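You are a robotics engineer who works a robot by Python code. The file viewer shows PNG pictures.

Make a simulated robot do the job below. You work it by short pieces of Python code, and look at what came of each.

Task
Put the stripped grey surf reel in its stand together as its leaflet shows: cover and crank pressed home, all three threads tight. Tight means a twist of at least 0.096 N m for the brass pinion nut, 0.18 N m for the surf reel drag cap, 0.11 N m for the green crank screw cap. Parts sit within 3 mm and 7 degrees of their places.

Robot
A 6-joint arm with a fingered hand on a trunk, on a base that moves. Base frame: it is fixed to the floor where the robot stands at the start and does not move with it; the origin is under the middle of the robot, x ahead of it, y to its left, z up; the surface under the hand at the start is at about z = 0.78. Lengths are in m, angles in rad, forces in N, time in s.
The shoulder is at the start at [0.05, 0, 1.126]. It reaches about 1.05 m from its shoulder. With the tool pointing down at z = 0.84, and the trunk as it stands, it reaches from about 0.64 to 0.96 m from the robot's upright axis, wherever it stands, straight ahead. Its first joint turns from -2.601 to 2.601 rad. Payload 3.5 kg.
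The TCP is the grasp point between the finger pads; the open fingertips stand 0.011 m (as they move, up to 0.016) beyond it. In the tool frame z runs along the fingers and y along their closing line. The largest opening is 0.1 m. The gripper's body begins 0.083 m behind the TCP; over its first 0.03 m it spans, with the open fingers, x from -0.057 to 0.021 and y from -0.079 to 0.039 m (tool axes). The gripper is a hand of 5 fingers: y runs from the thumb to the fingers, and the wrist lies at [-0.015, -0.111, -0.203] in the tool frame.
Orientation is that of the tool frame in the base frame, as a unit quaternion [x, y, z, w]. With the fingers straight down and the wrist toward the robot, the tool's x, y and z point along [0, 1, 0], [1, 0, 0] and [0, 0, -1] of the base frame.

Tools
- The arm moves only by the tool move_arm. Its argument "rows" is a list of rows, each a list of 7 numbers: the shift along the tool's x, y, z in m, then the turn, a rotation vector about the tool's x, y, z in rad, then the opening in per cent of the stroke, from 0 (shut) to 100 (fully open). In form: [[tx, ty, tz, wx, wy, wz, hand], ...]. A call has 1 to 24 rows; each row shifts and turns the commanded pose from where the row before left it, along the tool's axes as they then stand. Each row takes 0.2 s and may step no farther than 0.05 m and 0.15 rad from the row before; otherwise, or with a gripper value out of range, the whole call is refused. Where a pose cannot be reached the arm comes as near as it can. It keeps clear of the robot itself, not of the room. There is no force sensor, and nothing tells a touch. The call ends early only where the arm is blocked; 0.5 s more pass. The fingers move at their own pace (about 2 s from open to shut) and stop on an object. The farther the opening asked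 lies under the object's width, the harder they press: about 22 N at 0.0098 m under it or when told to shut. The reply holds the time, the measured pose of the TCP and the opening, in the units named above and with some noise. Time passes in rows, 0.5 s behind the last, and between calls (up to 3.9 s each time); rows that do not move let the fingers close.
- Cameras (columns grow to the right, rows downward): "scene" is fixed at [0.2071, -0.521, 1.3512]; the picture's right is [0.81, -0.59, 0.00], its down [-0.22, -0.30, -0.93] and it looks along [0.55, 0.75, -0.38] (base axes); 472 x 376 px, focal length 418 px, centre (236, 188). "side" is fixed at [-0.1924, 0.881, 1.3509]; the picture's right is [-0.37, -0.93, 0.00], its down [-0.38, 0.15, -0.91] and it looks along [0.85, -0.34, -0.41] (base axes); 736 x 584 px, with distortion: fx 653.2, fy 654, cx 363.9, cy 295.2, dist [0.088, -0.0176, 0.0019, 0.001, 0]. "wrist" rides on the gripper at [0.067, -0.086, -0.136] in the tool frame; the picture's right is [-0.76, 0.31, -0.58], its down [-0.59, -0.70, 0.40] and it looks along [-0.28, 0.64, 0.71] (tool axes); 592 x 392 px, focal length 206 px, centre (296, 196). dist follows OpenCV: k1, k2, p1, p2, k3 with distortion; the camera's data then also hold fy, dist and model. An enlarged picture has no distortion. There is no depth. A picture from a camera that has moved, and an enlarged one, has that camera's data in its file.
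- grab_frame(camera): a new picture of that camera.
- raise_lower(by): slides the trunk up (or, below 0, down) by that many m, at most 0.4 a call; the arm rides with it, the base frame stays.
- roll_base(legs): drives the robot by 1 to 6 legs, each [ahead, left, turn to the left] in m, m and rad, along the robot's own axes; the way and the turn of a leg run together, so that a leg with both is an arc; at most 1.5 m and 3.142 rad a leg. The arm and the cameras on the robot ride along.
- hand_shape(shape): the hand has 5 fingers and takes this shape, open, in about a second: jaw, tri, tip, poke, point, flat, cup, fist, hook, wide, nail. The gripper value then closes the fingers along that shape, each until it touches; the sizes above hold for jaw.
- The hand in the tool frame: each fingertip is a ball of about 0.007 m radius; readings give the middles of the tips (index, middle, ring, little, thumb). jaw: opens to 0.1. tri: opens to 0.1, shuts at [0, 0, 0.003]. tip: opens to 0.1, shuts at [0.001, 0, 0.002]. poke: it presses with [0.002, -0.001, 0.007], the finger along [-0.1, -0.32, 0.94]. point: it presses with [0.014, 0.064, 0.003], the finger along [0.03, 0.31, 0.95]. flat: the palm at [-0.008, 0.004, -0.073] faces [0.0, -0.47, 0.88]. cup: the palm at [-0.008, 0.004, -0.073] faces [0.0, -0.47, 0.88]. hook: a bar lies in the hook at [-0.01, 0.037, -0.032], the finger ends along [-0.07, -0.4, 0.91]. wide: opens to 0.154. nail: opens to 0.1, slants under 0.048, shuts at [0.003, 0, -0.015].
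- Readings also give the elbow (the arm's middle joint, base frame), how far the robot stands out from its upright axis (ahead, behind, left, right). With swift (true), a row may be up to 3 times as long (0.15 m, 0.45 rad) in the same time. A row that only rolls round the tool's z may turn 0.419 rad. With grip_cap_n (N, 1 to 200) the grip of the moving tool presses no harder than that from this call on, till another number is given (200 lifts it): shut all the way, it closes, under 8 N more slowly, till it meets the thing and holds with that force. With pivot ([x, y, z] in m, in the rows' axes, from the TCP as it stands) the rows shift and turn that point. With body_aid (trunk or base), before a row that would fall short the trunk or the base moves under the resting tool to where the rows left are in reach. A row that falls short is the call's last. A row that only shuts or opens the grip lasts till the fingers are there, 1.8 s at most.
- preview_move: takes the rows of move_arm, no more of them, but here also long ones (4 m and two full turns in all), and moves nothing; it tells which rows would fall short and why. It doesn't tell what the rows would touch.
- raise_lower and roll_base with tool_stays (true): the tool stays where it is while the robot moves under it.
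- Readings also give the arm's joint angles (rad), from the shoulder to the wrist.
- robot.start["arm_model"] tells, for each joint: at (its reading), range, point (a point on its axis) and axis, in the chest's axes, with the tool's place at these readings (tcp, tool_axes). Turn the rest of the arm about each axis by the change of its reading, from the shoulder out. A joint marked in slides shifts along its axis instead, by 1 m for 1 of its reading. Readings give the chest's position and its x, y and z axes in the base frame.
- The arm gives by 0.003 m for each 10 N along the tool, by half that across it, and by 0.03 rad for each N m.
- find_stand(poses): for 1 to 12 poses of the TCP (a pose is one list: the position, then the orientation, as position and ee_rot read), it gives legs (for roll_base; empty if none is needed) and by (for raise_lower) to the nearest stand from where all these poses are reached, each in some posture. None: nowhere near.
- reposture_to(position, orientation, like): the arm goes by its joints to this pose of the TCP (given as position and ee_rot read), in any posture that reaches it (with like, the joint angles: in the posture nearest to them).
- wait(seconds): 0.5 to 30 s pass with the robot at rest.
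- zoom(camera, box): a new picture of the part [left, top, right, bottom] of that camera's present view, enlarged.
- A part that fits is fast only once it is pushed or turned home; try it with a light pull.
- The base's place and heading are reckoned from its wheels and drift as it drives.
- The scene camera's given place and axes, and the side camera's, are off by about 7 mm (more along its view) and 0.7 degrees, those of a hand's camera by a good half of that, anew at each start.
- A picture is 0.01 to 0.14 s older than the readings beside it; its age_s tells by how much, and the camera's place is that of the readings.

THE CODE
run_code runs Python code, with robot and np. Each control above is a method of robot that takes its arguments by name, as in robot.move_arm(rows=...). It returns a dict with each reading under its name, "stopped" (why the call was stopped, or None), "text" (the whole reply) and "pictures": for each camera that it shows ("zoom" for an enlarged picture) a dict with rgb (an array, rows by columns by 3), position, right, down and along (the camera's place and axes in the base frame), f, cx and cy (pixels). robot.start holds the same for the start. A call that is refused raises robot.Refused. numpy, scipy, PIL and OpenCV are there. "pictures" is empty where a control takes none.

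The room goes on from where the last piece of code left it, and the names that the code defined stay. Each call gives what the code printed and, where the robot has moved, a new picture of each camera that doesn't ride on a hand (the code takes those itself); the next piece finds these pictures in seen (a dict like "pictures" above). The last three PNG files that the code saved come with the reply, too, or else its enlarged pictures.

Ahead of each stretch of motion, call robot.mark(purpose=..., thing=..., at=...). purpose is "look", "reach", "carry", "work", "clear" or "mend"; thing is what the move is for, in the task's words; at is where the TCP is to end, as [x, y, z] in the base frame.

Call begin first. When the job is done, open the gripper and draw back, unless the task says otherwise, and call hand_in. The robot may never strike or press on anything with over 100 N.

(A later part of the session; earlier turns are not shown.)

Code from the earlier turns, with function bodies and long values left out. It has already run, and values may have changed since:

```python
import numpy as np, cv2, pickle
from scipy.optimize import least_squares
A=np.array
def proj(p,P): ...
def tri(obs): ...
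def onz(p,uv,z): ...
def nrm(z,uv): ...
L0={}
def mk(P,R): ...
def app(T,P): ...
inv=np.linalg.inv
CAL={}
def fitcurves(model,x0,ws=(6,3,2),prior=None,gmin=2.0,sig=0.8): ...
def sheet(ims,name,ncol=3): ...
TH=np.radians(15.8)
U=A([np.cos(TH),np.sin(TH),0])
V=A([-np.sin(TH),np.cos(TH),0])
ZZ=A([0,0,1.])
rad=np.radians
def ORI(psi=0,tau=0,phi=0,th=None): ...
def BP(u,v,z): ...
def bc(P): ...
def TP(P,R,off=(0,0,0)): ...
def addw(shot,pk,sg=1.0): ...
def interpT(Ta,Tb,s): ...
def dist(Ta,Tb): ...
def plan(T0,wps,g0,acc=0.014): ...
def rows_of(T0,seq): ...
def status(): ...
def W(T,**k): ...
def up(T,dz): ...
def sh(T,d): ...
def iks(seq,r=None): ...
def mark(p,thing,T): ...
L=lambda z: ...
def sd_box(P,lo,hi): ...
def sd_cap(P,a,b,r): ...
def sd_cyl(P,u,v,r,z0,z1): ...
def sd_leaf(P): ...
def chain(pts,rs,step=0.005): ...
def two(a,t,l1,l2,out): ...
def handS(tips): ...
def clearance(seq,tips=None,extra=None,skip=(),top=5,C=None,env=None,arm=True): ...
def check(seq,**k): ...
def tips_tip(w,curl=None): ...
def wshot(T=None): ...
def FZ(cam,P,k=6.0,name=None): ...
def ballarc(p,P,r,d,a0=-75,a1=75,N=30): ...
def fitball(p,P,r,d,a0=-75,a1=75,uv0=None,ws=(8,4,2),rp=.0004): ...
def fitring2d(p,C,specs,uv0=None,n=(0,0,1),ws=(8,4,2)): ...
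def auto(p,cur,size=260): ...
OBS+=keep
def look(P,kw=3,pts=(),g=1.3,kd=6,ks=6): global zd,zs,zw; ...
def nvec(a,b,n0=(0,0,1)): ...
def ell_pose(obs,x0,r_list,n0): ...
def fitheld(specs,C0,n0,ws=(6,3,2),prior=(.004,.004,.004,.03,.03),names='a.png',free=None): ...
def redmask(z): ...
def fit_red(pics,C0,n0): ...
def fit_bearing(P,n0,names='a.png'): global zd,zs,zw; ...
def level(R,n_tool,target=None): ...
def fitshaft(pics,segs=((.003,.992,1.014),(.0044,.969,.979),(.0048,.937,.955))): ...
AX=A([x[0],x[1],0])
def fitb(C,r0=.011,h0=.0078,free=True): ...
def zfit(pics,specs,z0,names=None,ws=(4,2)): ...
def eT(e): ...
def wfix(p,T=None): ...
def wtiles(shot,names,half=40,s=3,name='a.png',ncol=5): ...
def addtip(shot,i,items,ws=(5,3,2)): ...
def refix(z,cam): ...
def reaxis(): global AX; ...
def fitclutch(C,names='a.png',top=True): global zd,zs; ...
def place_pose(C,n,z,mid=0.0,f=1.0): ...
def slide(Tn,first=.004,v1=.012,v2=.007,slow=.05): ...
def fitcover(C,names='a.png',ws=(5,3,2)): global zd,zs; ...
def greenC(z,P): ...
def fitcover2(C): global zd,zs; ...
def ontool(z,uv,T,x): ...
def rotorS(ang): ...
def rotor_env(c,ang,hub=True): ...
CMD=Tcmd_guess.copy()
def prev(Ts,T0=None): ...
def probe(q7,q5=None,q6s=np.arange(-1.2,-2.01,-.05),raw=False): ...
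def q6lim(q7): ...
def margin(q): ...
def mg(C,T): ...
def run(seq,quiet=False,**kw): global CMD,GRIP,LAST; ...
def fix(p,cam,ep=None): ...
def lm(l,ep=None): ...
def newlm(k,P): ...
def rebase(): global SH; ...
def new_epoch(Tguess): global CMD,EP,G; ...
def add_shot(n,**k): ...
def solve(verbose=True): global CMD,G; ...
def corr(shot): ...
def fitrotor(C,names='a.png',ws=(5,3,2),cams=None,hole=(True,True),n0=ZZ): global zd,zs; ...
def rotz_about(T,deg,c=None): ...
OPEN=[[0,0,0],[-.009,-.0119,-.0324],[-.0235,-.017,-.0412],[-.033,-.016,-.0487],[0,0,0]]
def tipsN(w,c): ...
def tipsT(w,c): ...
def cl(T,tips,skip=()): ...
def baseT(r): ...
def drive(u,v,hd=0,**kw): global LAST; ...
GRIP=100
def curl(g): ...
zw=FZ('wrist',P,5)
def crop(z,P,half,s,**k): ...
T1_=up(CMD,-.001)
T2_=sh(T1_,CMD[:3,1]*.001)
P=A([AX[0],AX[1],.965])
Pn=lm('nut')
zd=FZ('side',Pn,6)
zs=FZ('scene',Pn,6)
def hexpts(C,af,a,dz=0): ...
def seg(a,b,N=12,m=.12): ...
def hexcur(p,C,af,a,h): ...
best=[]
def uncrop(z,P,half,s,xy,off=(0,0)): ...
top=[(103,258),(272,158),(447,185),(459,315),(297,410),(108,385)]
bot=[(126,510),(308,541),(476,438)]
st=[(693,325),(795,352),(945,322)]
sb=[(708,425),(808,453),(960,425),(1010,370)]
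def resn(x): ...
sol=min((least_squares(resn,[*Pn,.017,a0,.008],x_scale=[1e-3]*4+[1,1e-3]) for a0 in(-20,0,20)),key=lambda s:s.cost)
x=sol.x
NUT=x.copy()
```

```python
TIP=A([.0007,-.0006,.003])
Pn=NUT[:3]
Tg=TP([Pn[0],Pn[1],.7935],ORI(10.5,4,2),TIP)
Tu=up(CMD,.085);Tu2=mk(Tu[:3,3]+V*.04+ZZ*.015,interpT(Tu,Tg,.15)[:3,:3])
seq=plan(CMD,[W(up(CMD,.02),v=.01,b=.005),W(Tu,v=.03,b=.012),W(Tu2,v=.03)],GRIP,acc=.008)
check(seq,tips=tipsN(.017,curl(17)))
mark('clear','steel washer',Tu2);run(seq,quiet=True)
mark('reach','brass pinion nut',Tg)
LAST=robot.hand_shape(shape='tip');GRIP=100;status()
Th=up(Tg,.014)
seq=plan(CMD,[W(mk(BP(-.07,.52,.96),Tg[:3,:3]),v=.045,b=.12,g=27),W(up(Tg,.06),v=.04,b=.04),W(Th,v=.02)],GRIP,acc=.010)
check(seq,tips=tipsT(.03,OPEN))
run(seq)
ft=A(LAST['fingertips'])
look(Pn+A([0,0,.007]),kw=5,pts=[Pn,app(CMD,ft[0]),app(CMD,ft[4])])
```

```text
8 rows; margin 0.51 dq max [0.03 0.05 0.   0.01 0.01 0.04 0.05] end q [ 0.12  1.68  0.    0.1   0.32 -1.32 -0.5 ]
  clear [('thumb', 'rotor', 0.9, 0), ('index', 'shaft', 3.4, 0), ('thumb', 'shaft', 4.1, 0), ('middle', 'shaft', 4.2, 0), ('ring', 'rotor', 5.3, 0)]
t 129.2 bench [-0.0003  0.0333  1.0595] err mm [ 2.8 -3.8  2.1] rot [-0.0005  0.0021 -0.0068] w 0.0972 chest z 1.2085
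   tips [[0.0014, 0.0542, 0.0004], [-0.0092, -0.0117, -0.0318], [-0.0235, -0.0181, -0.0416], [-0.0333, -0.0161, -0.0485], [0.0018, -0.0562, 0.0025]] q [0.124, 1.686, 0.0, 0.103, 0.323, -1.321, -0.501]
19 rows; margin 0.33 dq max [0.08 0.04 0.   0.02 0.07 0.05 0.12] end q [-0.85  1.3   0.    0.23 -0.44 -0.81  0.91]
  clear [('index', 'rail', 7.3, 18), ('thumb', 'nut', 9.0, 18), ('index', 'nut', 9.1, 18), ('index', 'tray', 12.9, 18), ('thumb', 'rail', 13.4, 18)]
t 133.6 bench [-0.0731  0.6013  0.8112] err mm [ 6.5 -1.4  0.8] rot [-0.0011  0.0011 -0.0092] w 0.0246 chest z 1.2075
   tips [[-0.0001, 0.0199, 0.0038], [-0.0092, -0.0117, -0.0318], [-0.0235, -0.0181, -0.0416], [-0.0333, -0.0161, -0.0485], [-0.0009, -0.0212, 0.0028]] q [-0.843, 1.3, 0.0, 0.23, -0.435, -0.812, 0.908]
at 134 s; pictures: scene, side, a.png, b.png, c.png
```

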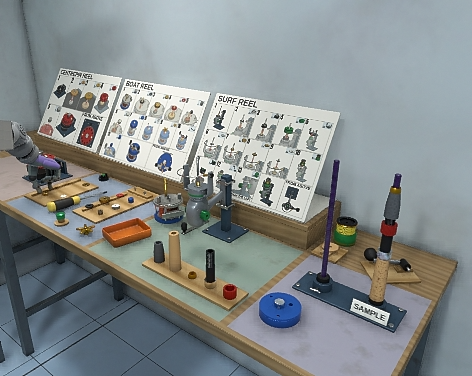

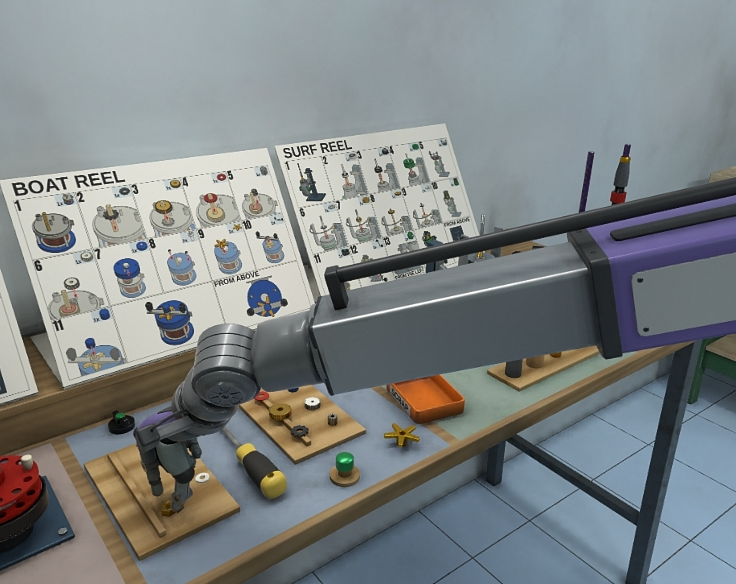

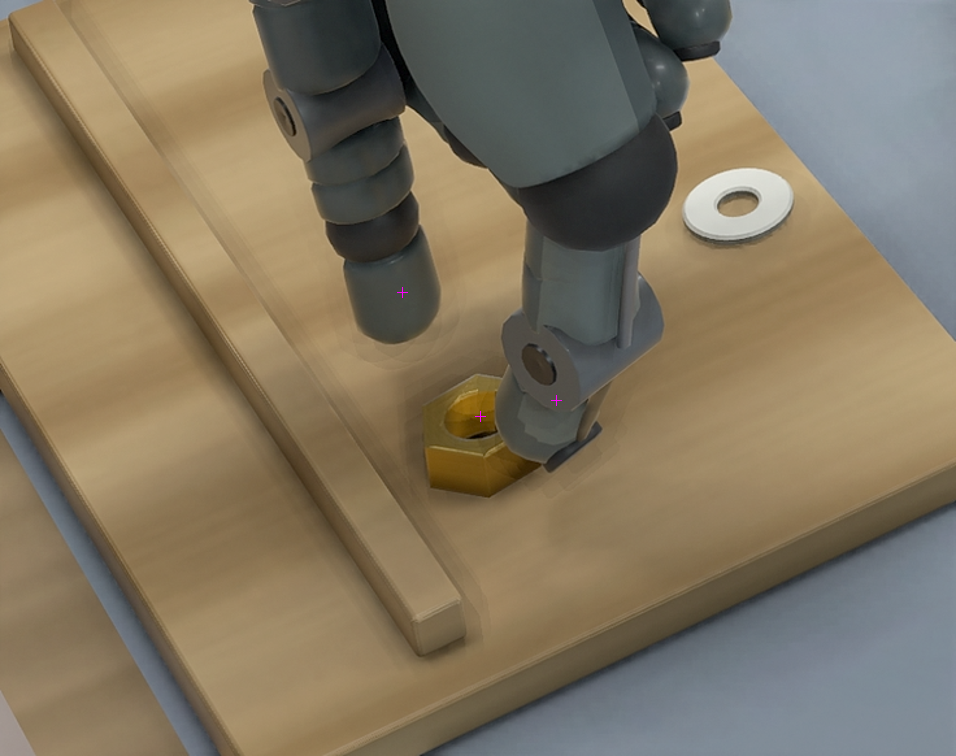

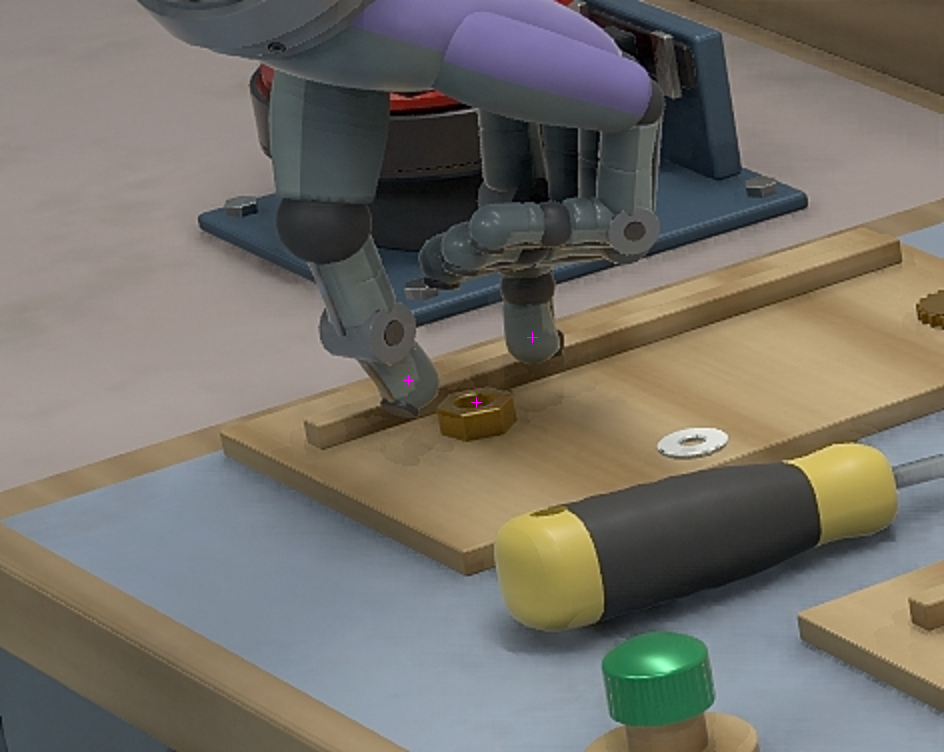

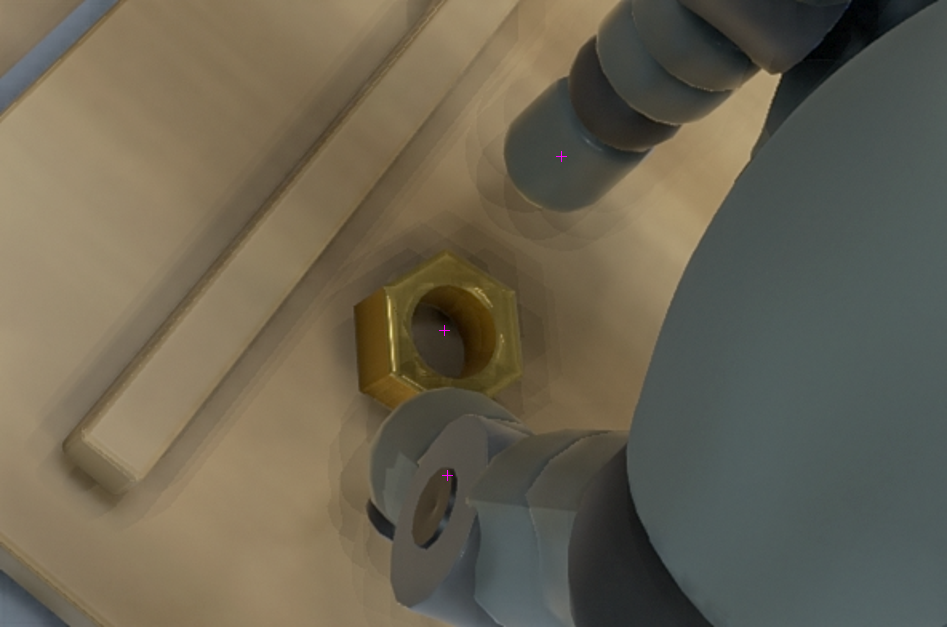

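```python
add_shot('w7a');L0['nut2']=Pn.copy()
OBS.append(('wrist','w7a','nut',nrm(zw,A([454,332])/1.6),1.0/zw['f']))
print('old nut lm',bc(lm('nut')))
for xy in((140,478),(300,268),(500,10),(85,432),(420,0)): print('rail top',bc(onz(zw,A(xy)/1.6,.7915)))
for xy in((465,600),(300,360),(100,90)): print('rail top side',bc(onz(zd,A(xy)/1.3,.7915)))
ims=addtip('w7a',0,[('side',zd,-ZZ,(-80,80),A([397,303])/1.3),('scene',zs,-ZZ,(-90,40),None),('wrist',zw,-zw['right']+zw['down'],(-70,70),None)])
sheet(ims,'a.png')
wtiles('w7a',['white','gear','dragcap','nut','star','wgear'],half=60,s=2,name='b.png')
```

```text
old nut lm [-0.0802  0.6053  0.7945]
rail top [-0.1136  0.6216  0.7915]
rail top [-0.0847  0.6222  0.7915]
rail top [-0.0383  0.6227  0.7915]
rail top [-0.1137  0.6288  0.7915]
rail top [-0.0459  0.6314  0.7915]
rail top side [-0.1131  0.6217  0.7915]
rail top side [-0.0478  0.6221  0.7915]
rail top side [0.0376 0.6245 0.7915]
side tip px off [-5.1996  4.6104]
scene tip px off [ 1.8273 -0.7621]
wrist tip px off [ 1.4158 -3.5668]
star out
at 134 s; pictures: a.png, b.png
```

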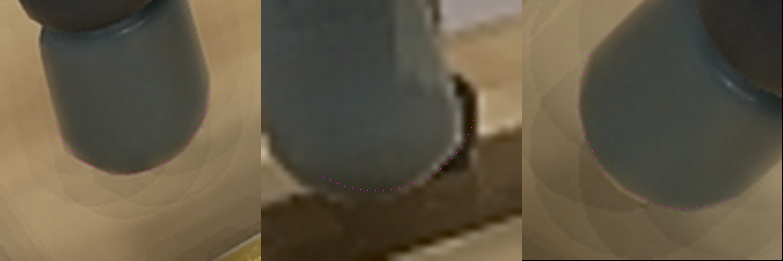

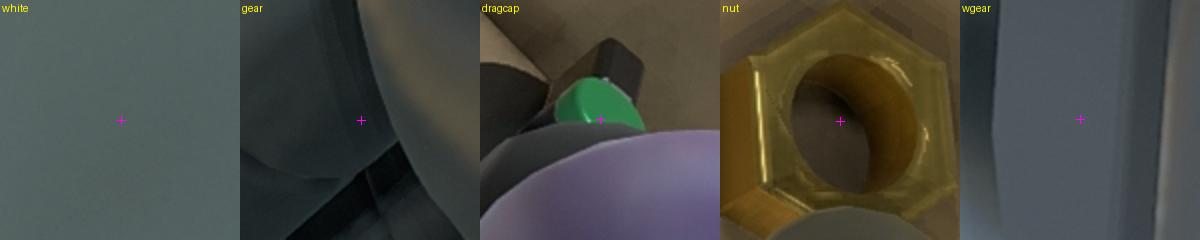

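```python
del OBS[-2]
OBS.append(('scene','w7a',ft[0],nrm(zs,A([531,338])/2),1.2/zs['f']))
solve();cf=corr('w7a');print('shot',CAL['sh','w7a'],[ (k,CAL[k]) for k in CAL if k[0]=='tip' and k[1]=='w7a'])
Pn=lm('nut');print(bc(Pn))
Ttrue=inv(cf(np.eye(4)))@CMD
print('true tips',bc(app(Ttrue,ft[[0,4]])),'nut in tool',app(inv(Ttrue),Pn),app(inv(Ttrue),Pn+ZZ*.014))
```

```text
rms 0.39792719868428617
scene [-0.0075  0.0001  0.0109 -0.0085  0.0137 -0.0141] sd [0.0017 0.0014 0.0011 0.0013 0.0019 0.0013]
side [-0.0004  0.0028 -0.0085  0.0009 -0.0012 -0.0104] sd [0.0028 0.0016 0.0014 0.0014 0.002  0.0013]
wrist [ 0.0043  0.0024 -0.0043  0.0028 -0.      0.0049] sd [0.0003 0.0003 0.0004 0.0013 0.0013 0.0011]
('ep', 1) [-0.0023  0.0017 -0.0022  0.0014 -0.0016 -0.0002] sd [0.0011 0.0009 0.0021 0.0008 0.0009 0.0013]
('ep', 2) [-0.0024  0.0008  0.0078  0.0013 -0.0004 -0.0008] sd [0.0012 0.001  0.0029 0.0008 0.0016 0.0016]
('ep', 3) [-0.0074  0.0033 -0.0006  0.0018 -0.0001  0.0006] sd [0.0012 0.001  0.0022 0.0008 0.0012 0.0016]
axis [-0.0001  0.      0.    ] 0.17541624512454068
cmd moved mm [-0.32  0.02 -0.34] [-0.0003 -0.0002  0.0003]
shot [ 0.0002  0.      0.0002  0.0001  0.0001 -0.0001] [(('tip', 'w7a', (np.float64(-0.0001), np.float64(0.0199), np.float64(0.0038))), array([ 0.0001,  0.0005, -0.0001]))]
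[-0.0802  0.605   0.7948]
true tips [[-0.0598  0.6088  0.8054]
 [-0.1     0.6004  0.8078]] nut in tool [-0.0009 -0.0005  0.0151] [ 0.0001 -0.0009  0.0012]
at 134 s; pictures: none, as the robot has not moved
```

```python
Tg=cf(TP([Pn[0],Pn[1],.7936],ORI(10.5,4,1),A([.0003,-.0006,.0033])))
seq=plan(CMD,[W(Tg,v=.006)],GRIP,acc=.006)
run(seq+[(Tg,0),(Tg,0)],grip_cap_n=8)
look(Pn,kw=5,pts=[Pn])
```

```text
t 137.1 bench [-0.0752  0.6011  0.8005] err mm [ 4.9 -2.   3.5] rot [-0.      0.0044 -0.0083] w 0.0107 chest z 1.2075
   tips [[-0.0003, 0.0179, 0.0038], [-0.0087, -0.0124, -0.0345], [-0.0231, -0.0186, -0.0445], [-0.0319, -0.0172, -0.0537], [0.0013, -0.009, 0.0031]] q [-0.846, 1.281, 0.0, 0.23, -0.464, -0.782, 0.937]
at 137 s; pictures: scene, side, a.png, b.png, c.png
```

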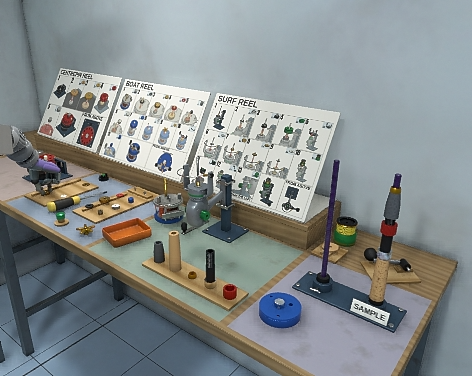

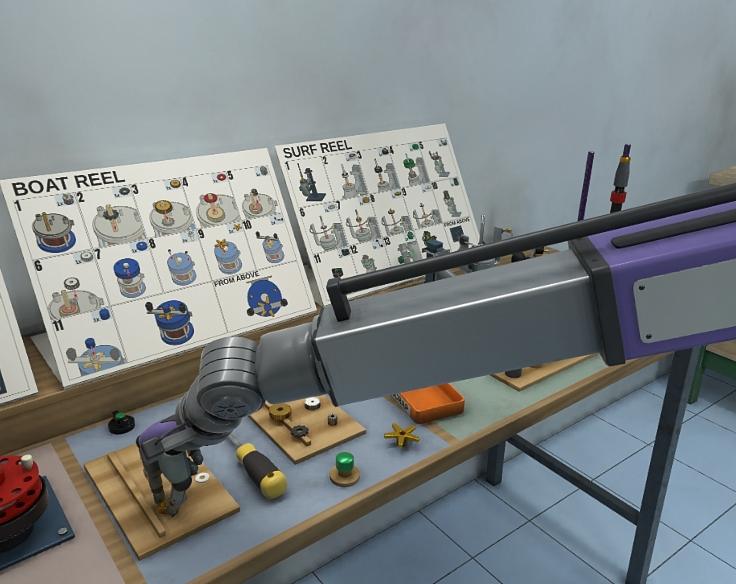

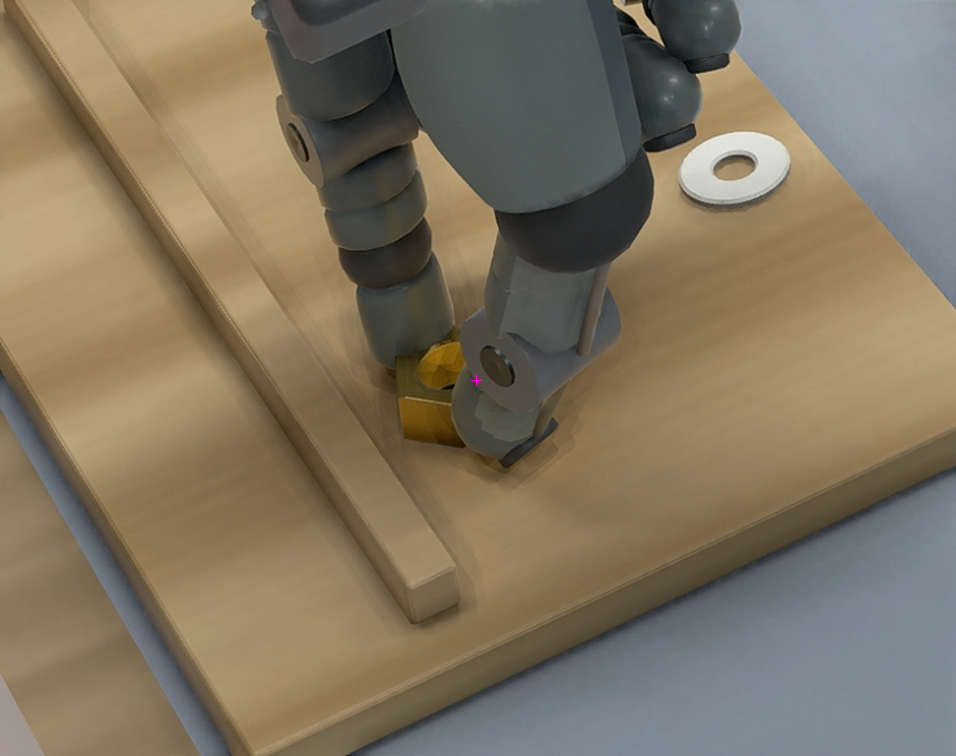

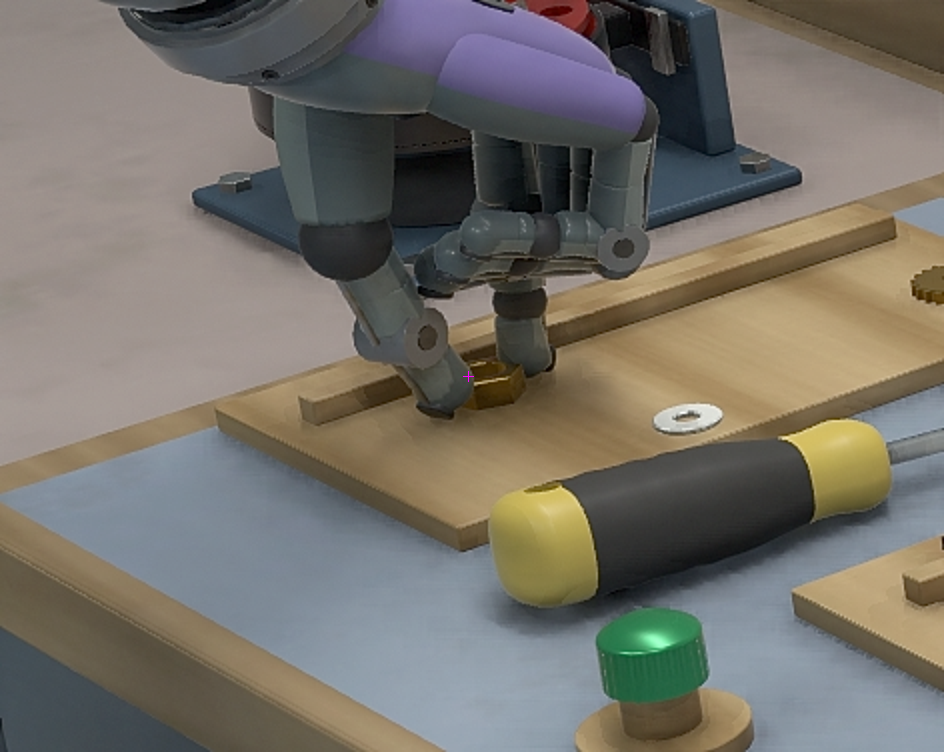

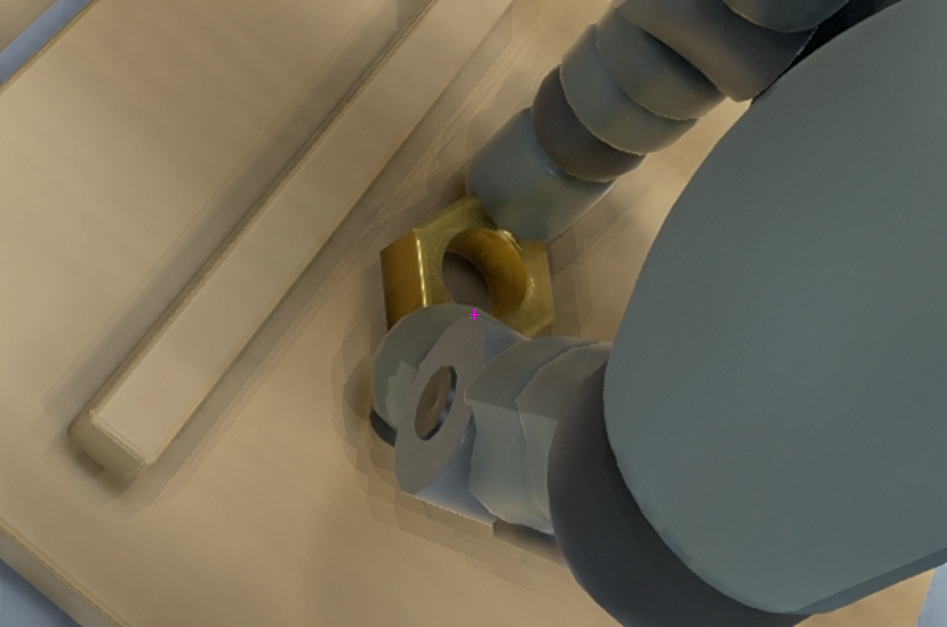

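```python
mark('carry','brass pinion nut',up(Tg,.026))
run([(up(Tg,z),0) for z in (.002,.005,.010,.018,.026)])
look(Pn+ZZ*.024,kw=5,pts=[Pn+ZZ*.024])
```

```text
t 138.6 bench [-0.0747  0.6013  0.8251] err mm [ 5.4 -1.6  2.1] rot [ 0.0023  0.0006 -0.0085] w 0.0102 chest z 1.2074
   tips [[0.0011, 0.0118, 0.0035], [-0.0078, -0.0146, -0.0463], [-0.0227, -0.0198, -0.0553], [-0.0316, -0.017, -0.0619], [-0.0007, -0.007, 0.0027]] q [-0.846, 1.314, 0.0, 0.225, -0.45, -0.812, 0.916]
at 139 s; pictures: scene, side, a.png, b.png, c.png
```

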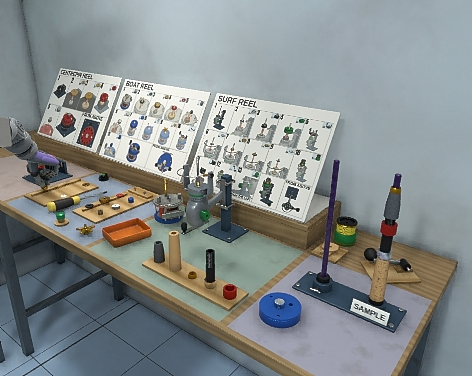

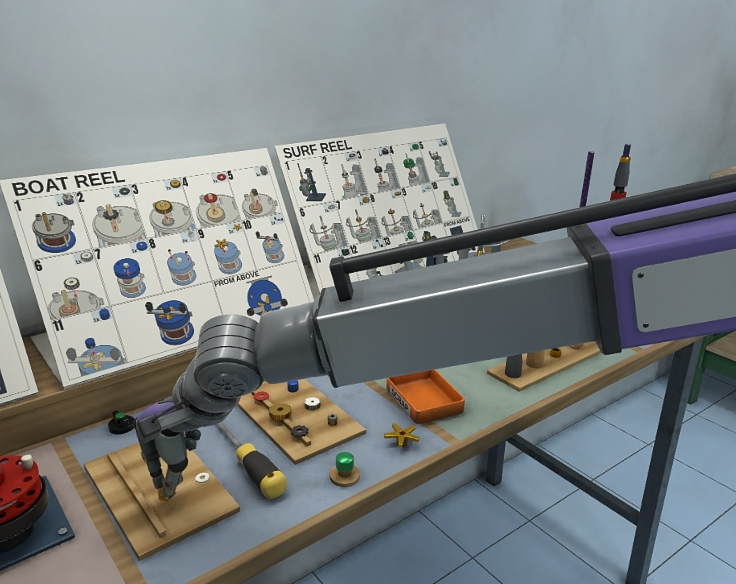

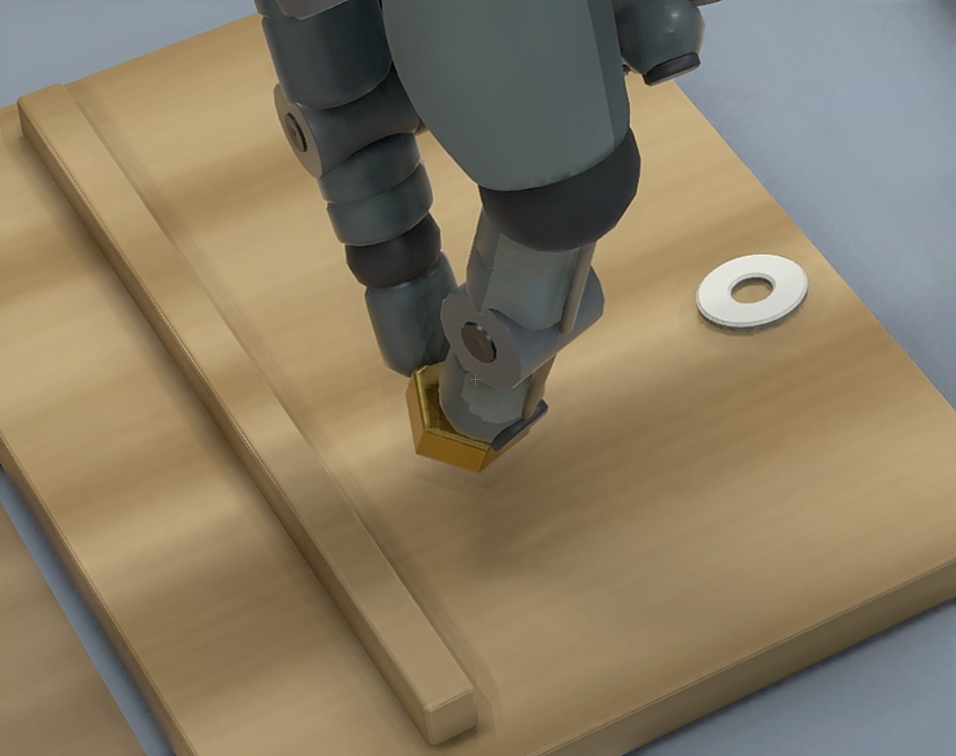

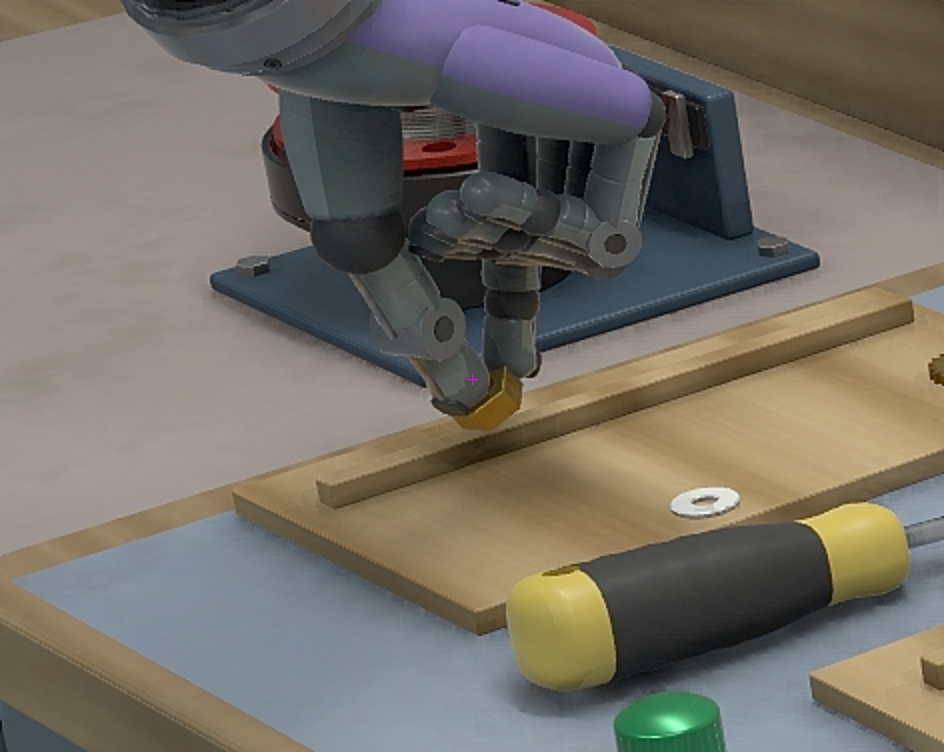

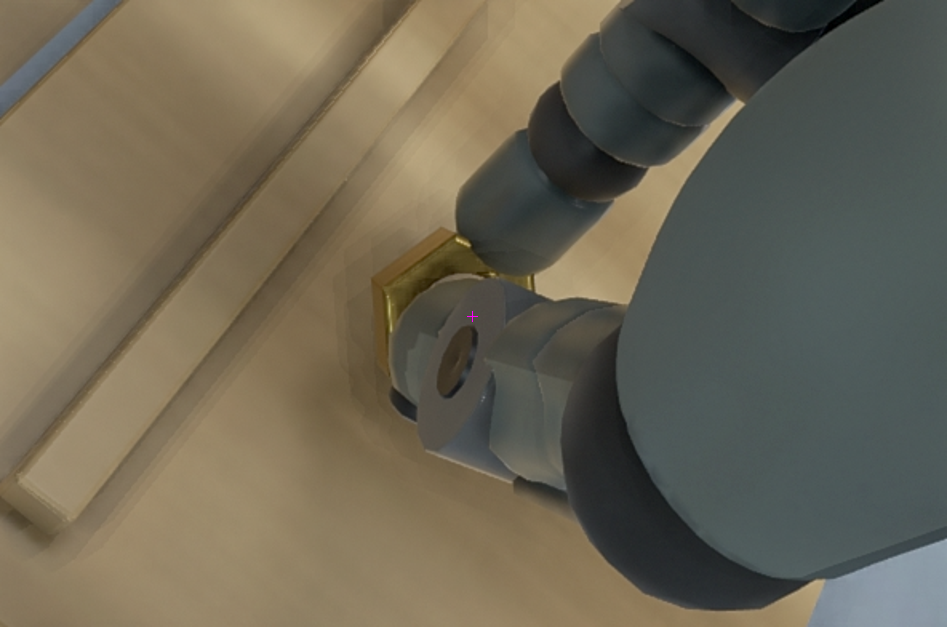

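```python
Pq=Pn+ZZ*.02
sheet([crop(zd,Pq,70,4),crop(zs,Pq,35,8)],'a.png',2)
```

```text
at 139 s; pictures: a.png
```

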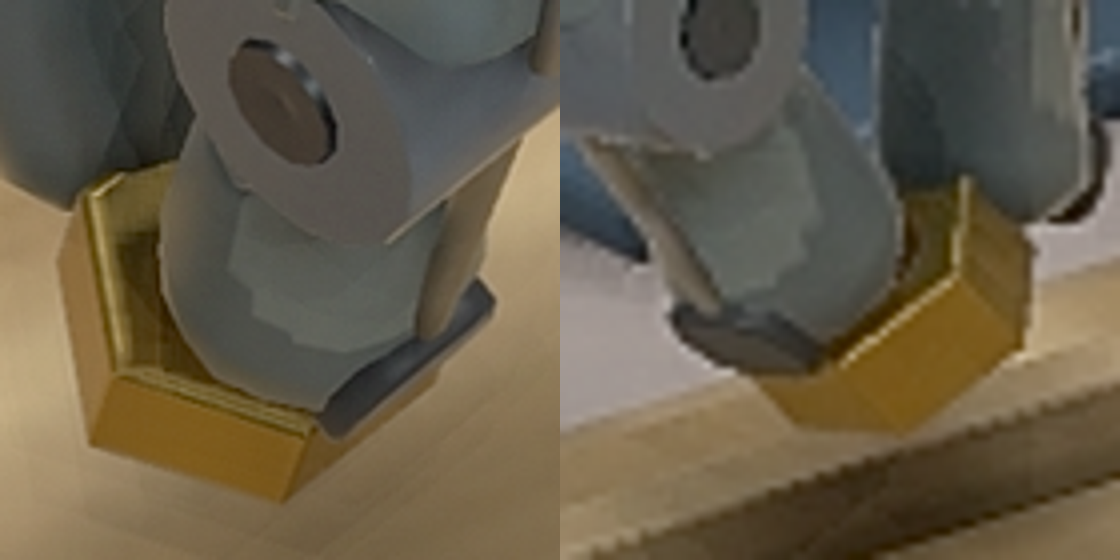

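```python
e1=tri([(zd,uncrop(zd,Pq,70,4,(283,503))),(zs,uncrop(zs,Pq,35,8,(800,432),(560,0)))]);e2=tri([(zd,uncrop(zd,Pq,70,4,(437,385))),(zs,uncrop(zs,Pq,35,8,(905,435),(560,0)))])
print(bc(e1[0]),e1[1],bc(e2[0]),e2[1])
zl_=min(e1[0][2],e2[0][2]);dz=zl_-.7865
print('drop',dz)
assert .008<dz<.026
Tn=up(CMD,-dz-.0005)
mark('mend','brass pinion nut',Tn)
seq=plan(CMD,[W(Tn,v=.006)],0,acc=.005)
run(seq+[(Tn,14),(Tn,20),(Tn,28),(up(Tn,.004),28),(up(Tn,.012),28),(up(Tn,.016),28)])
look(Pn,kw=5,pts=[Pn])
```

```text
[-0.0834  0.6073  0.8041] [0.0001585333040613502, 0.00015853330406151388] [-0.0809  0.5982  0.8053] [7.140861341147545e-05, 7.140861341169776e-05]
drop 0.017597267534763095
t 142.5 bench [-0.0738  0.6017  0.8235] err mm [ 6.1 -1.   2.6] rot [ 0.0023  0.0006 -0.0085] w 0.0303 chest z 1.2075
   tips [[-0.0007, 0.0208, 0.0044], [-0.0089, -0.0119, -0.0326], [-0.0231, -0.0152, -0.0409], [-0.0327, -0.0165, -0.0494], [0.0, -0.0206, 0.0023]] q [-0.846, 1.311, 0.0, 0.225, -0.452, -0.81, 0.918]
at 143 s; pictures: scene, side, a.png, b.png, c.png
```

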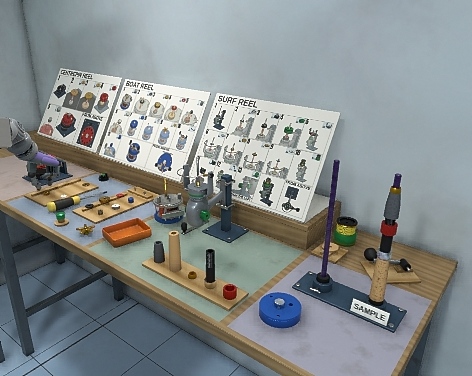

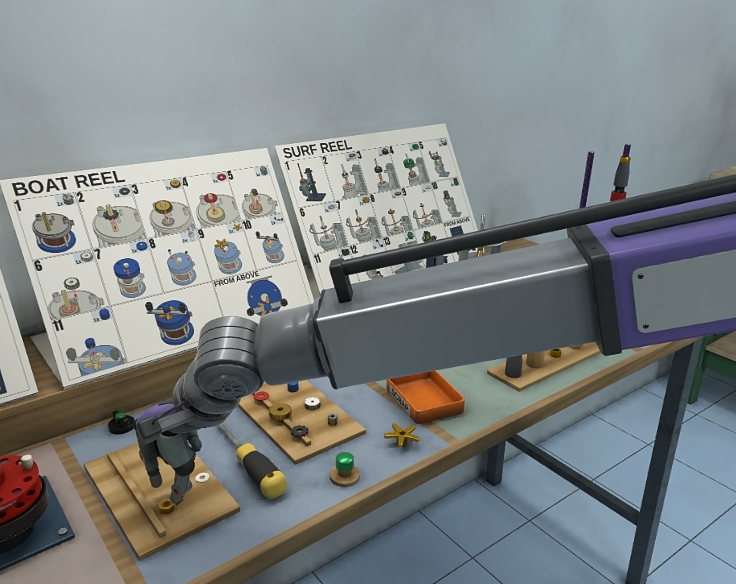

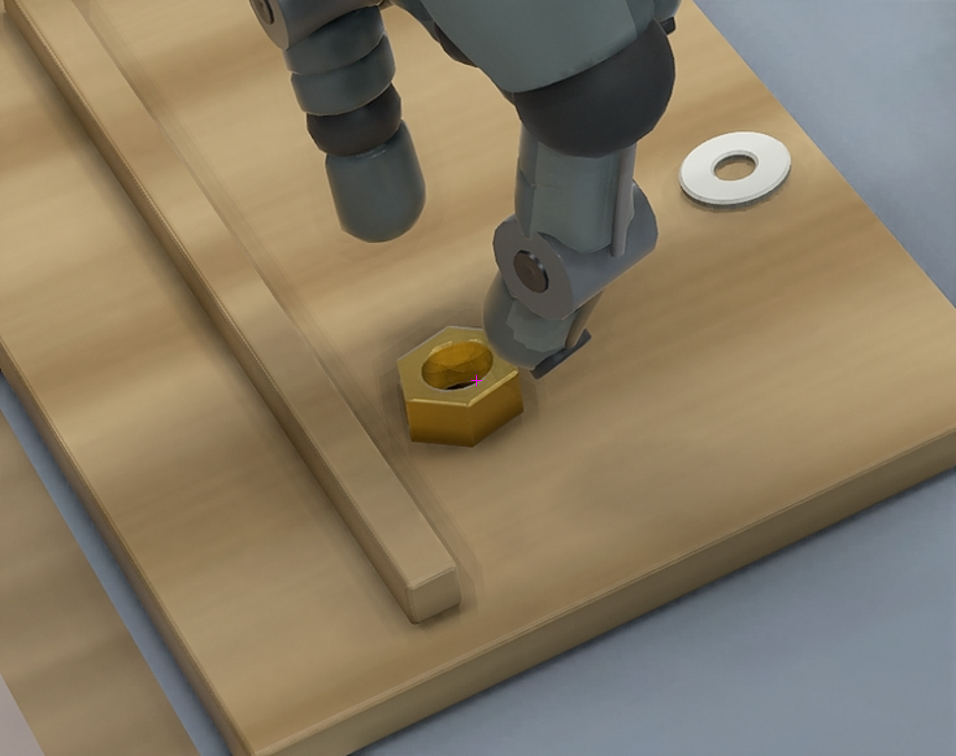

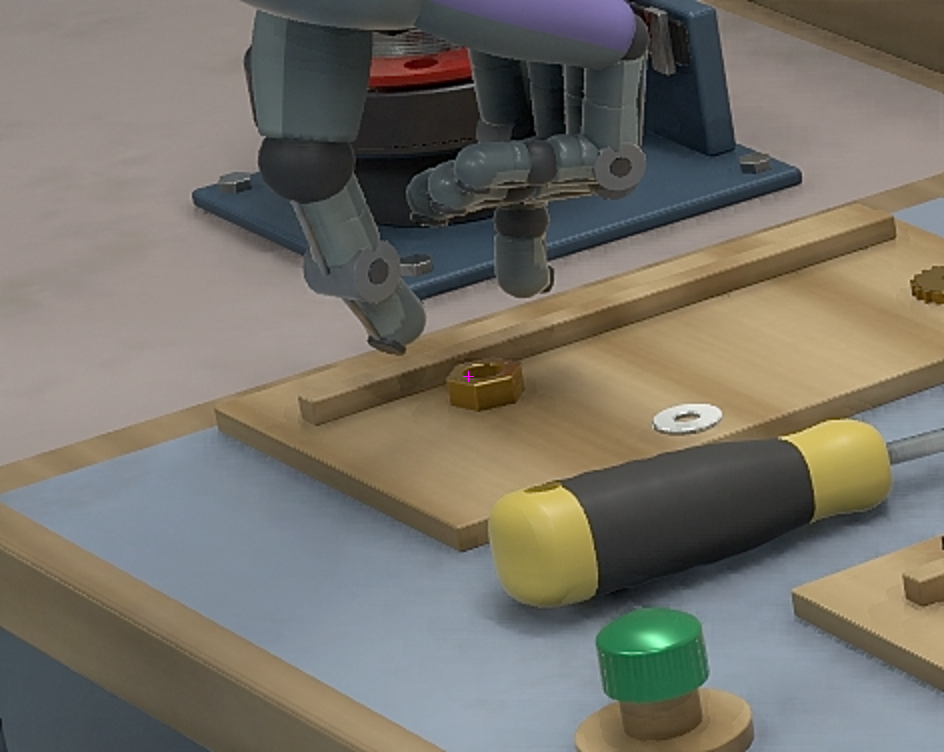

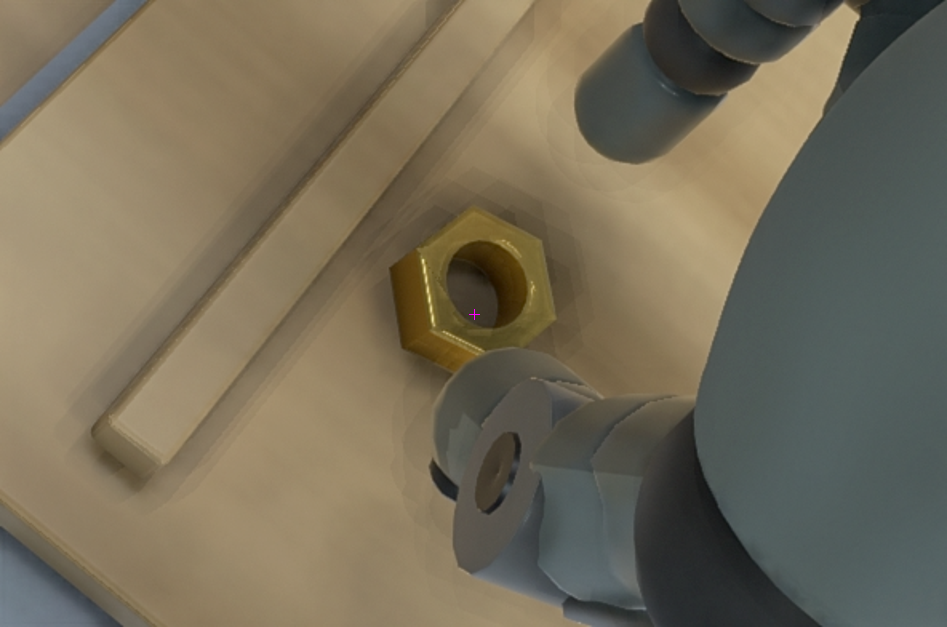

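```python
def fitnut(obs,x0,fixed=(.0168,.008)):
    def resn(x):
        T_=hexpts(x[:3],fixed[0],x[3])[:6];B_=hexpts(x[:3],fixed[0],x[3],-fixed[1])[:6];r=[]
        for z,L_,top in obs:
            q=proj(z,T_ if top else B_)
            for xy in L_:
                d=q-A(xy);r.append(d[np.argmin((d**2).sum(1))])
        return np.concatenate(r)
    sol=min((least_squares(resn,[*x0,a0],x_scale=[1e-3]*3+[1]) for a0 in(-20,0,20)),key=lambda s:s.cost);return sol.x,np.abs(sol.fun).max()
x,e=fitnut([(zd,A([(397,361),(447,326),(518,371),(470,406),(408,402)])/1.3,1),(zd,A([(412,441),(472,447),(524,412)])/1.3,0),(zs,A([(449,383),(474,386),(512,379)])/2,1),(zs,A([(450,403),(477,410),(515,402),(524,389)])/2,0)],Pn+U*.004)
print(bc(x[:3]),x[3],e)
x2,e2=fitnut([(zw,A([(473,207),(541,241),(556,317),(434,334),(419,248)])/1.6,1),(zw,A([(389,267),(402,346)])/1.6,0)],x[:3]);print(bc(x2[:3]),x2[3],e2)
Pw_=onz(zw,A([487,284])/1.6,.7945);print(bc(Pw_))
```

```text
[-0.0752  0.6059  0.7947] 16.581598161711675 2.2635089658663503
[-0.0748  0.6052  0.7929] -43.68745429398917 2.198293607287013
[-0.0758  0.6057  0.7945]
at 143 s; pictures: none, as the robot has not moved
```

```python
Pn=BP(-.0755,.6057,.7947)
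NAIL=A([.0026,-.0003,-.0146])
Tg=cf(TP([Pn[0],Pn[1],.7942],ORI(16.5,4,0),NAIL))
mark('mend','brass pinion nut',Tg)
LAST=robot.hand_shape(shape='nail');GRIP=100
Th=up(Tg,.020)
seq=[(interpT(CMD,Th,s),g) for s,g in((.1,85),(.25,70),(.4,55),(.55,42),(.7,30),(.85,27),(1,27))]
run(seq+plan(Th,[W(up(Tg,.009),v=.006)],27,acc=.006),grip_cap_n=5)
ft=A(LAST['fingertips'])
look(Pn+A([0,0,.004]),kw=5,pts=[Pn,app(CMD,ft[0]),app(CMD,ft[4])])
```

```text
t 145.8 bench [-0.0694  0.6002  0.7912] err mm [ 6.2 -2.2  2.6] rot [-0.0012  0.002  -0.0102] w 0.0268 chest z 1.2075
   tips [[0.0014, 0.0206, -0.0141], [-0.0088, -0.0122, -0.0319], [-0.0242, -0.0173, -0.0411], [-0.0327, -0.0165, -0.0494], [0.0014, -0.0206, -0.0151]] q [-0.827, 1.264, 0.0, 0.232, -0.41, -0.709, 0.805]
at 146 s; pictures: scene, side, a.png, b.png, c.png
```

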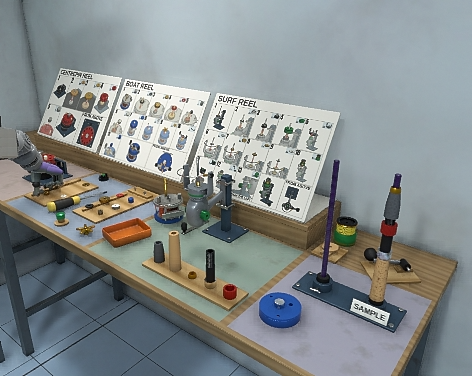

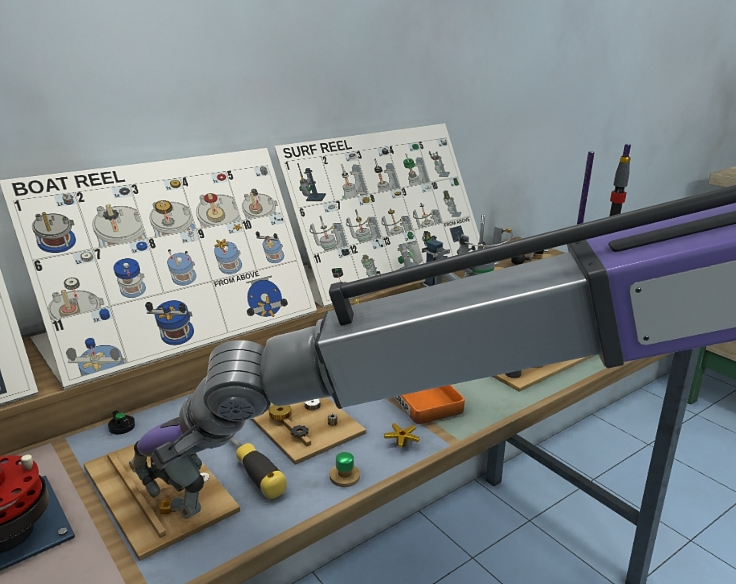

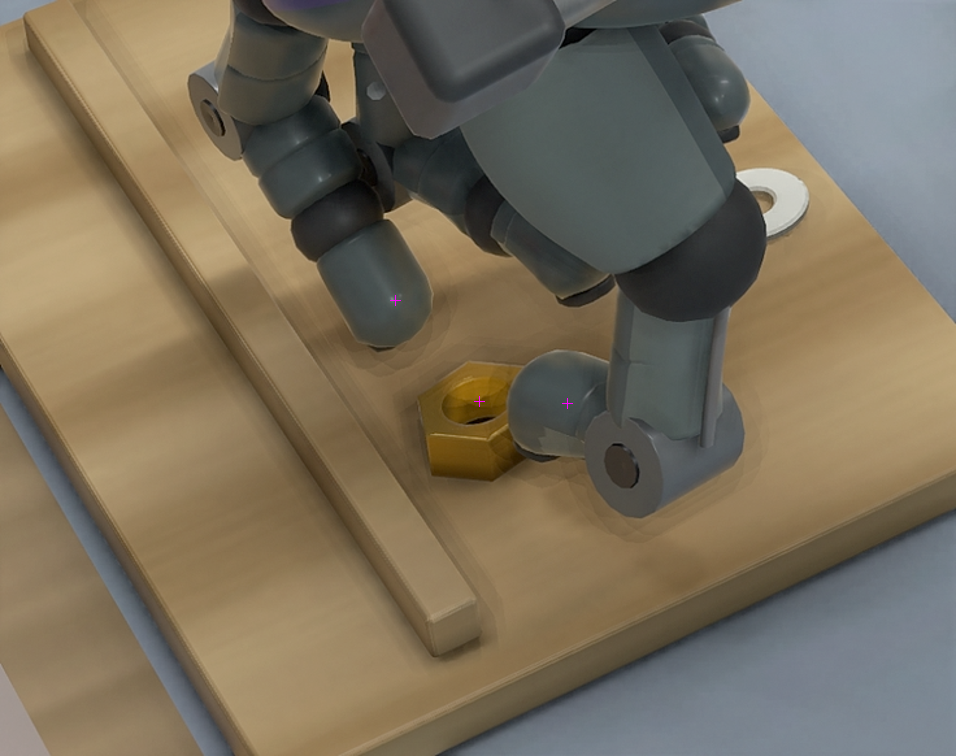

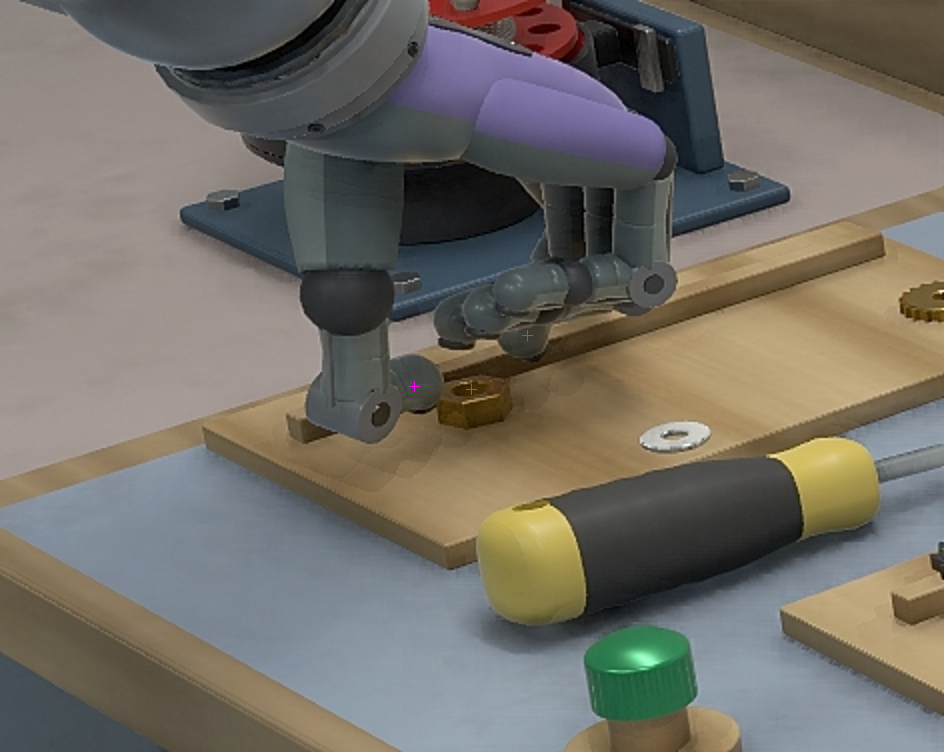

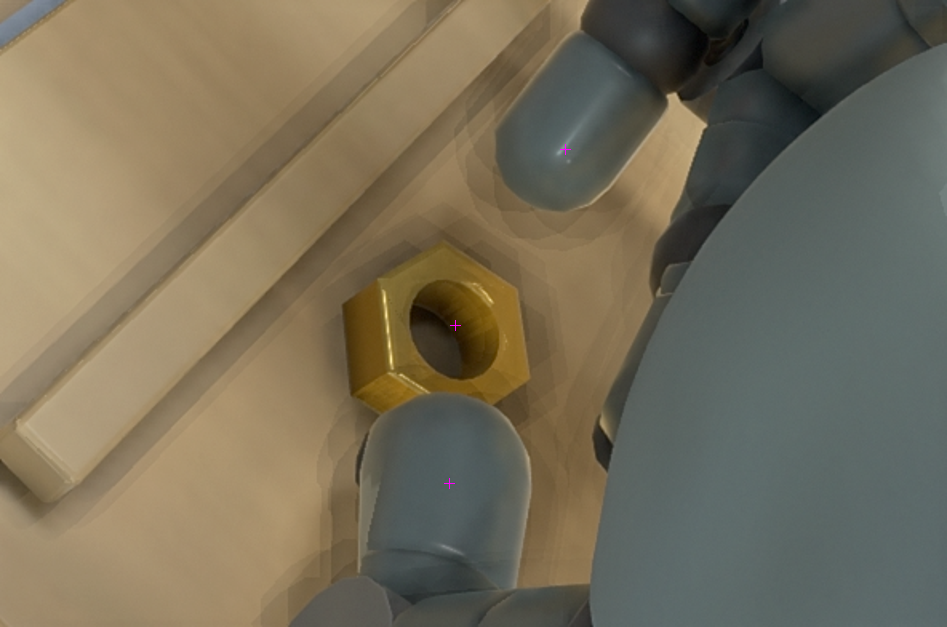

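```python
seq=plan(CMD,[W(Tg,v=.006)],GRIP,acc=.006)
run(seq+[(Tg,0),(Tg,0),(Tg,0)],grip_cap_n=5)
mark('carry','brass pinion nut',up(Tg,.018))
run([(up(Tg,z),0) for z in (.002,.006,.012,.018)])
look(Pn+ZZ*.017,kw=5,pts=[Pn+ZZ*.018])
```

```text
t 148.4 bench [-0.0697  0.6009  0.7817] err mm [ 5.7 -1.7  2.1] rot [-0.002   0.0047 -0.0101] w 0.0119 chest z 1.2075
   tips [[0.0045, 0.0137, -0.0149], [-0.0083, -0.0156, -0.0425], [-0.023, -0.0199, -0.0501], [-0.0316, -0.0178, -0.0588], [0.0036, -0.0144, -0.0147]] q [-0.827, 1.253, 0.0, 0.236, -0.415, -0.698, 0.812]
t 149.7 bench [-0.0703  0.6009  0.7988] err mm [ 5.1 -1.8  1.2] rot [-0.002   0.0047 -0.0101] w 0.0116 chest z 1.2075
   tips [[0.0045, 0.0137, -0.0149], [-0.0078, -0.016, -0.0465], [-0.0225, -0.0208, -0.0522], [-0.0317, -0.0176, -0.0594], [0.0036, -0.0144, -0.0147]] q [-0.827, 1.276, 0.0, 0.229, -0.403, -0.719, 0.798]
at 150 s; pictures: scene, side, a.png, b.png, c.png
```

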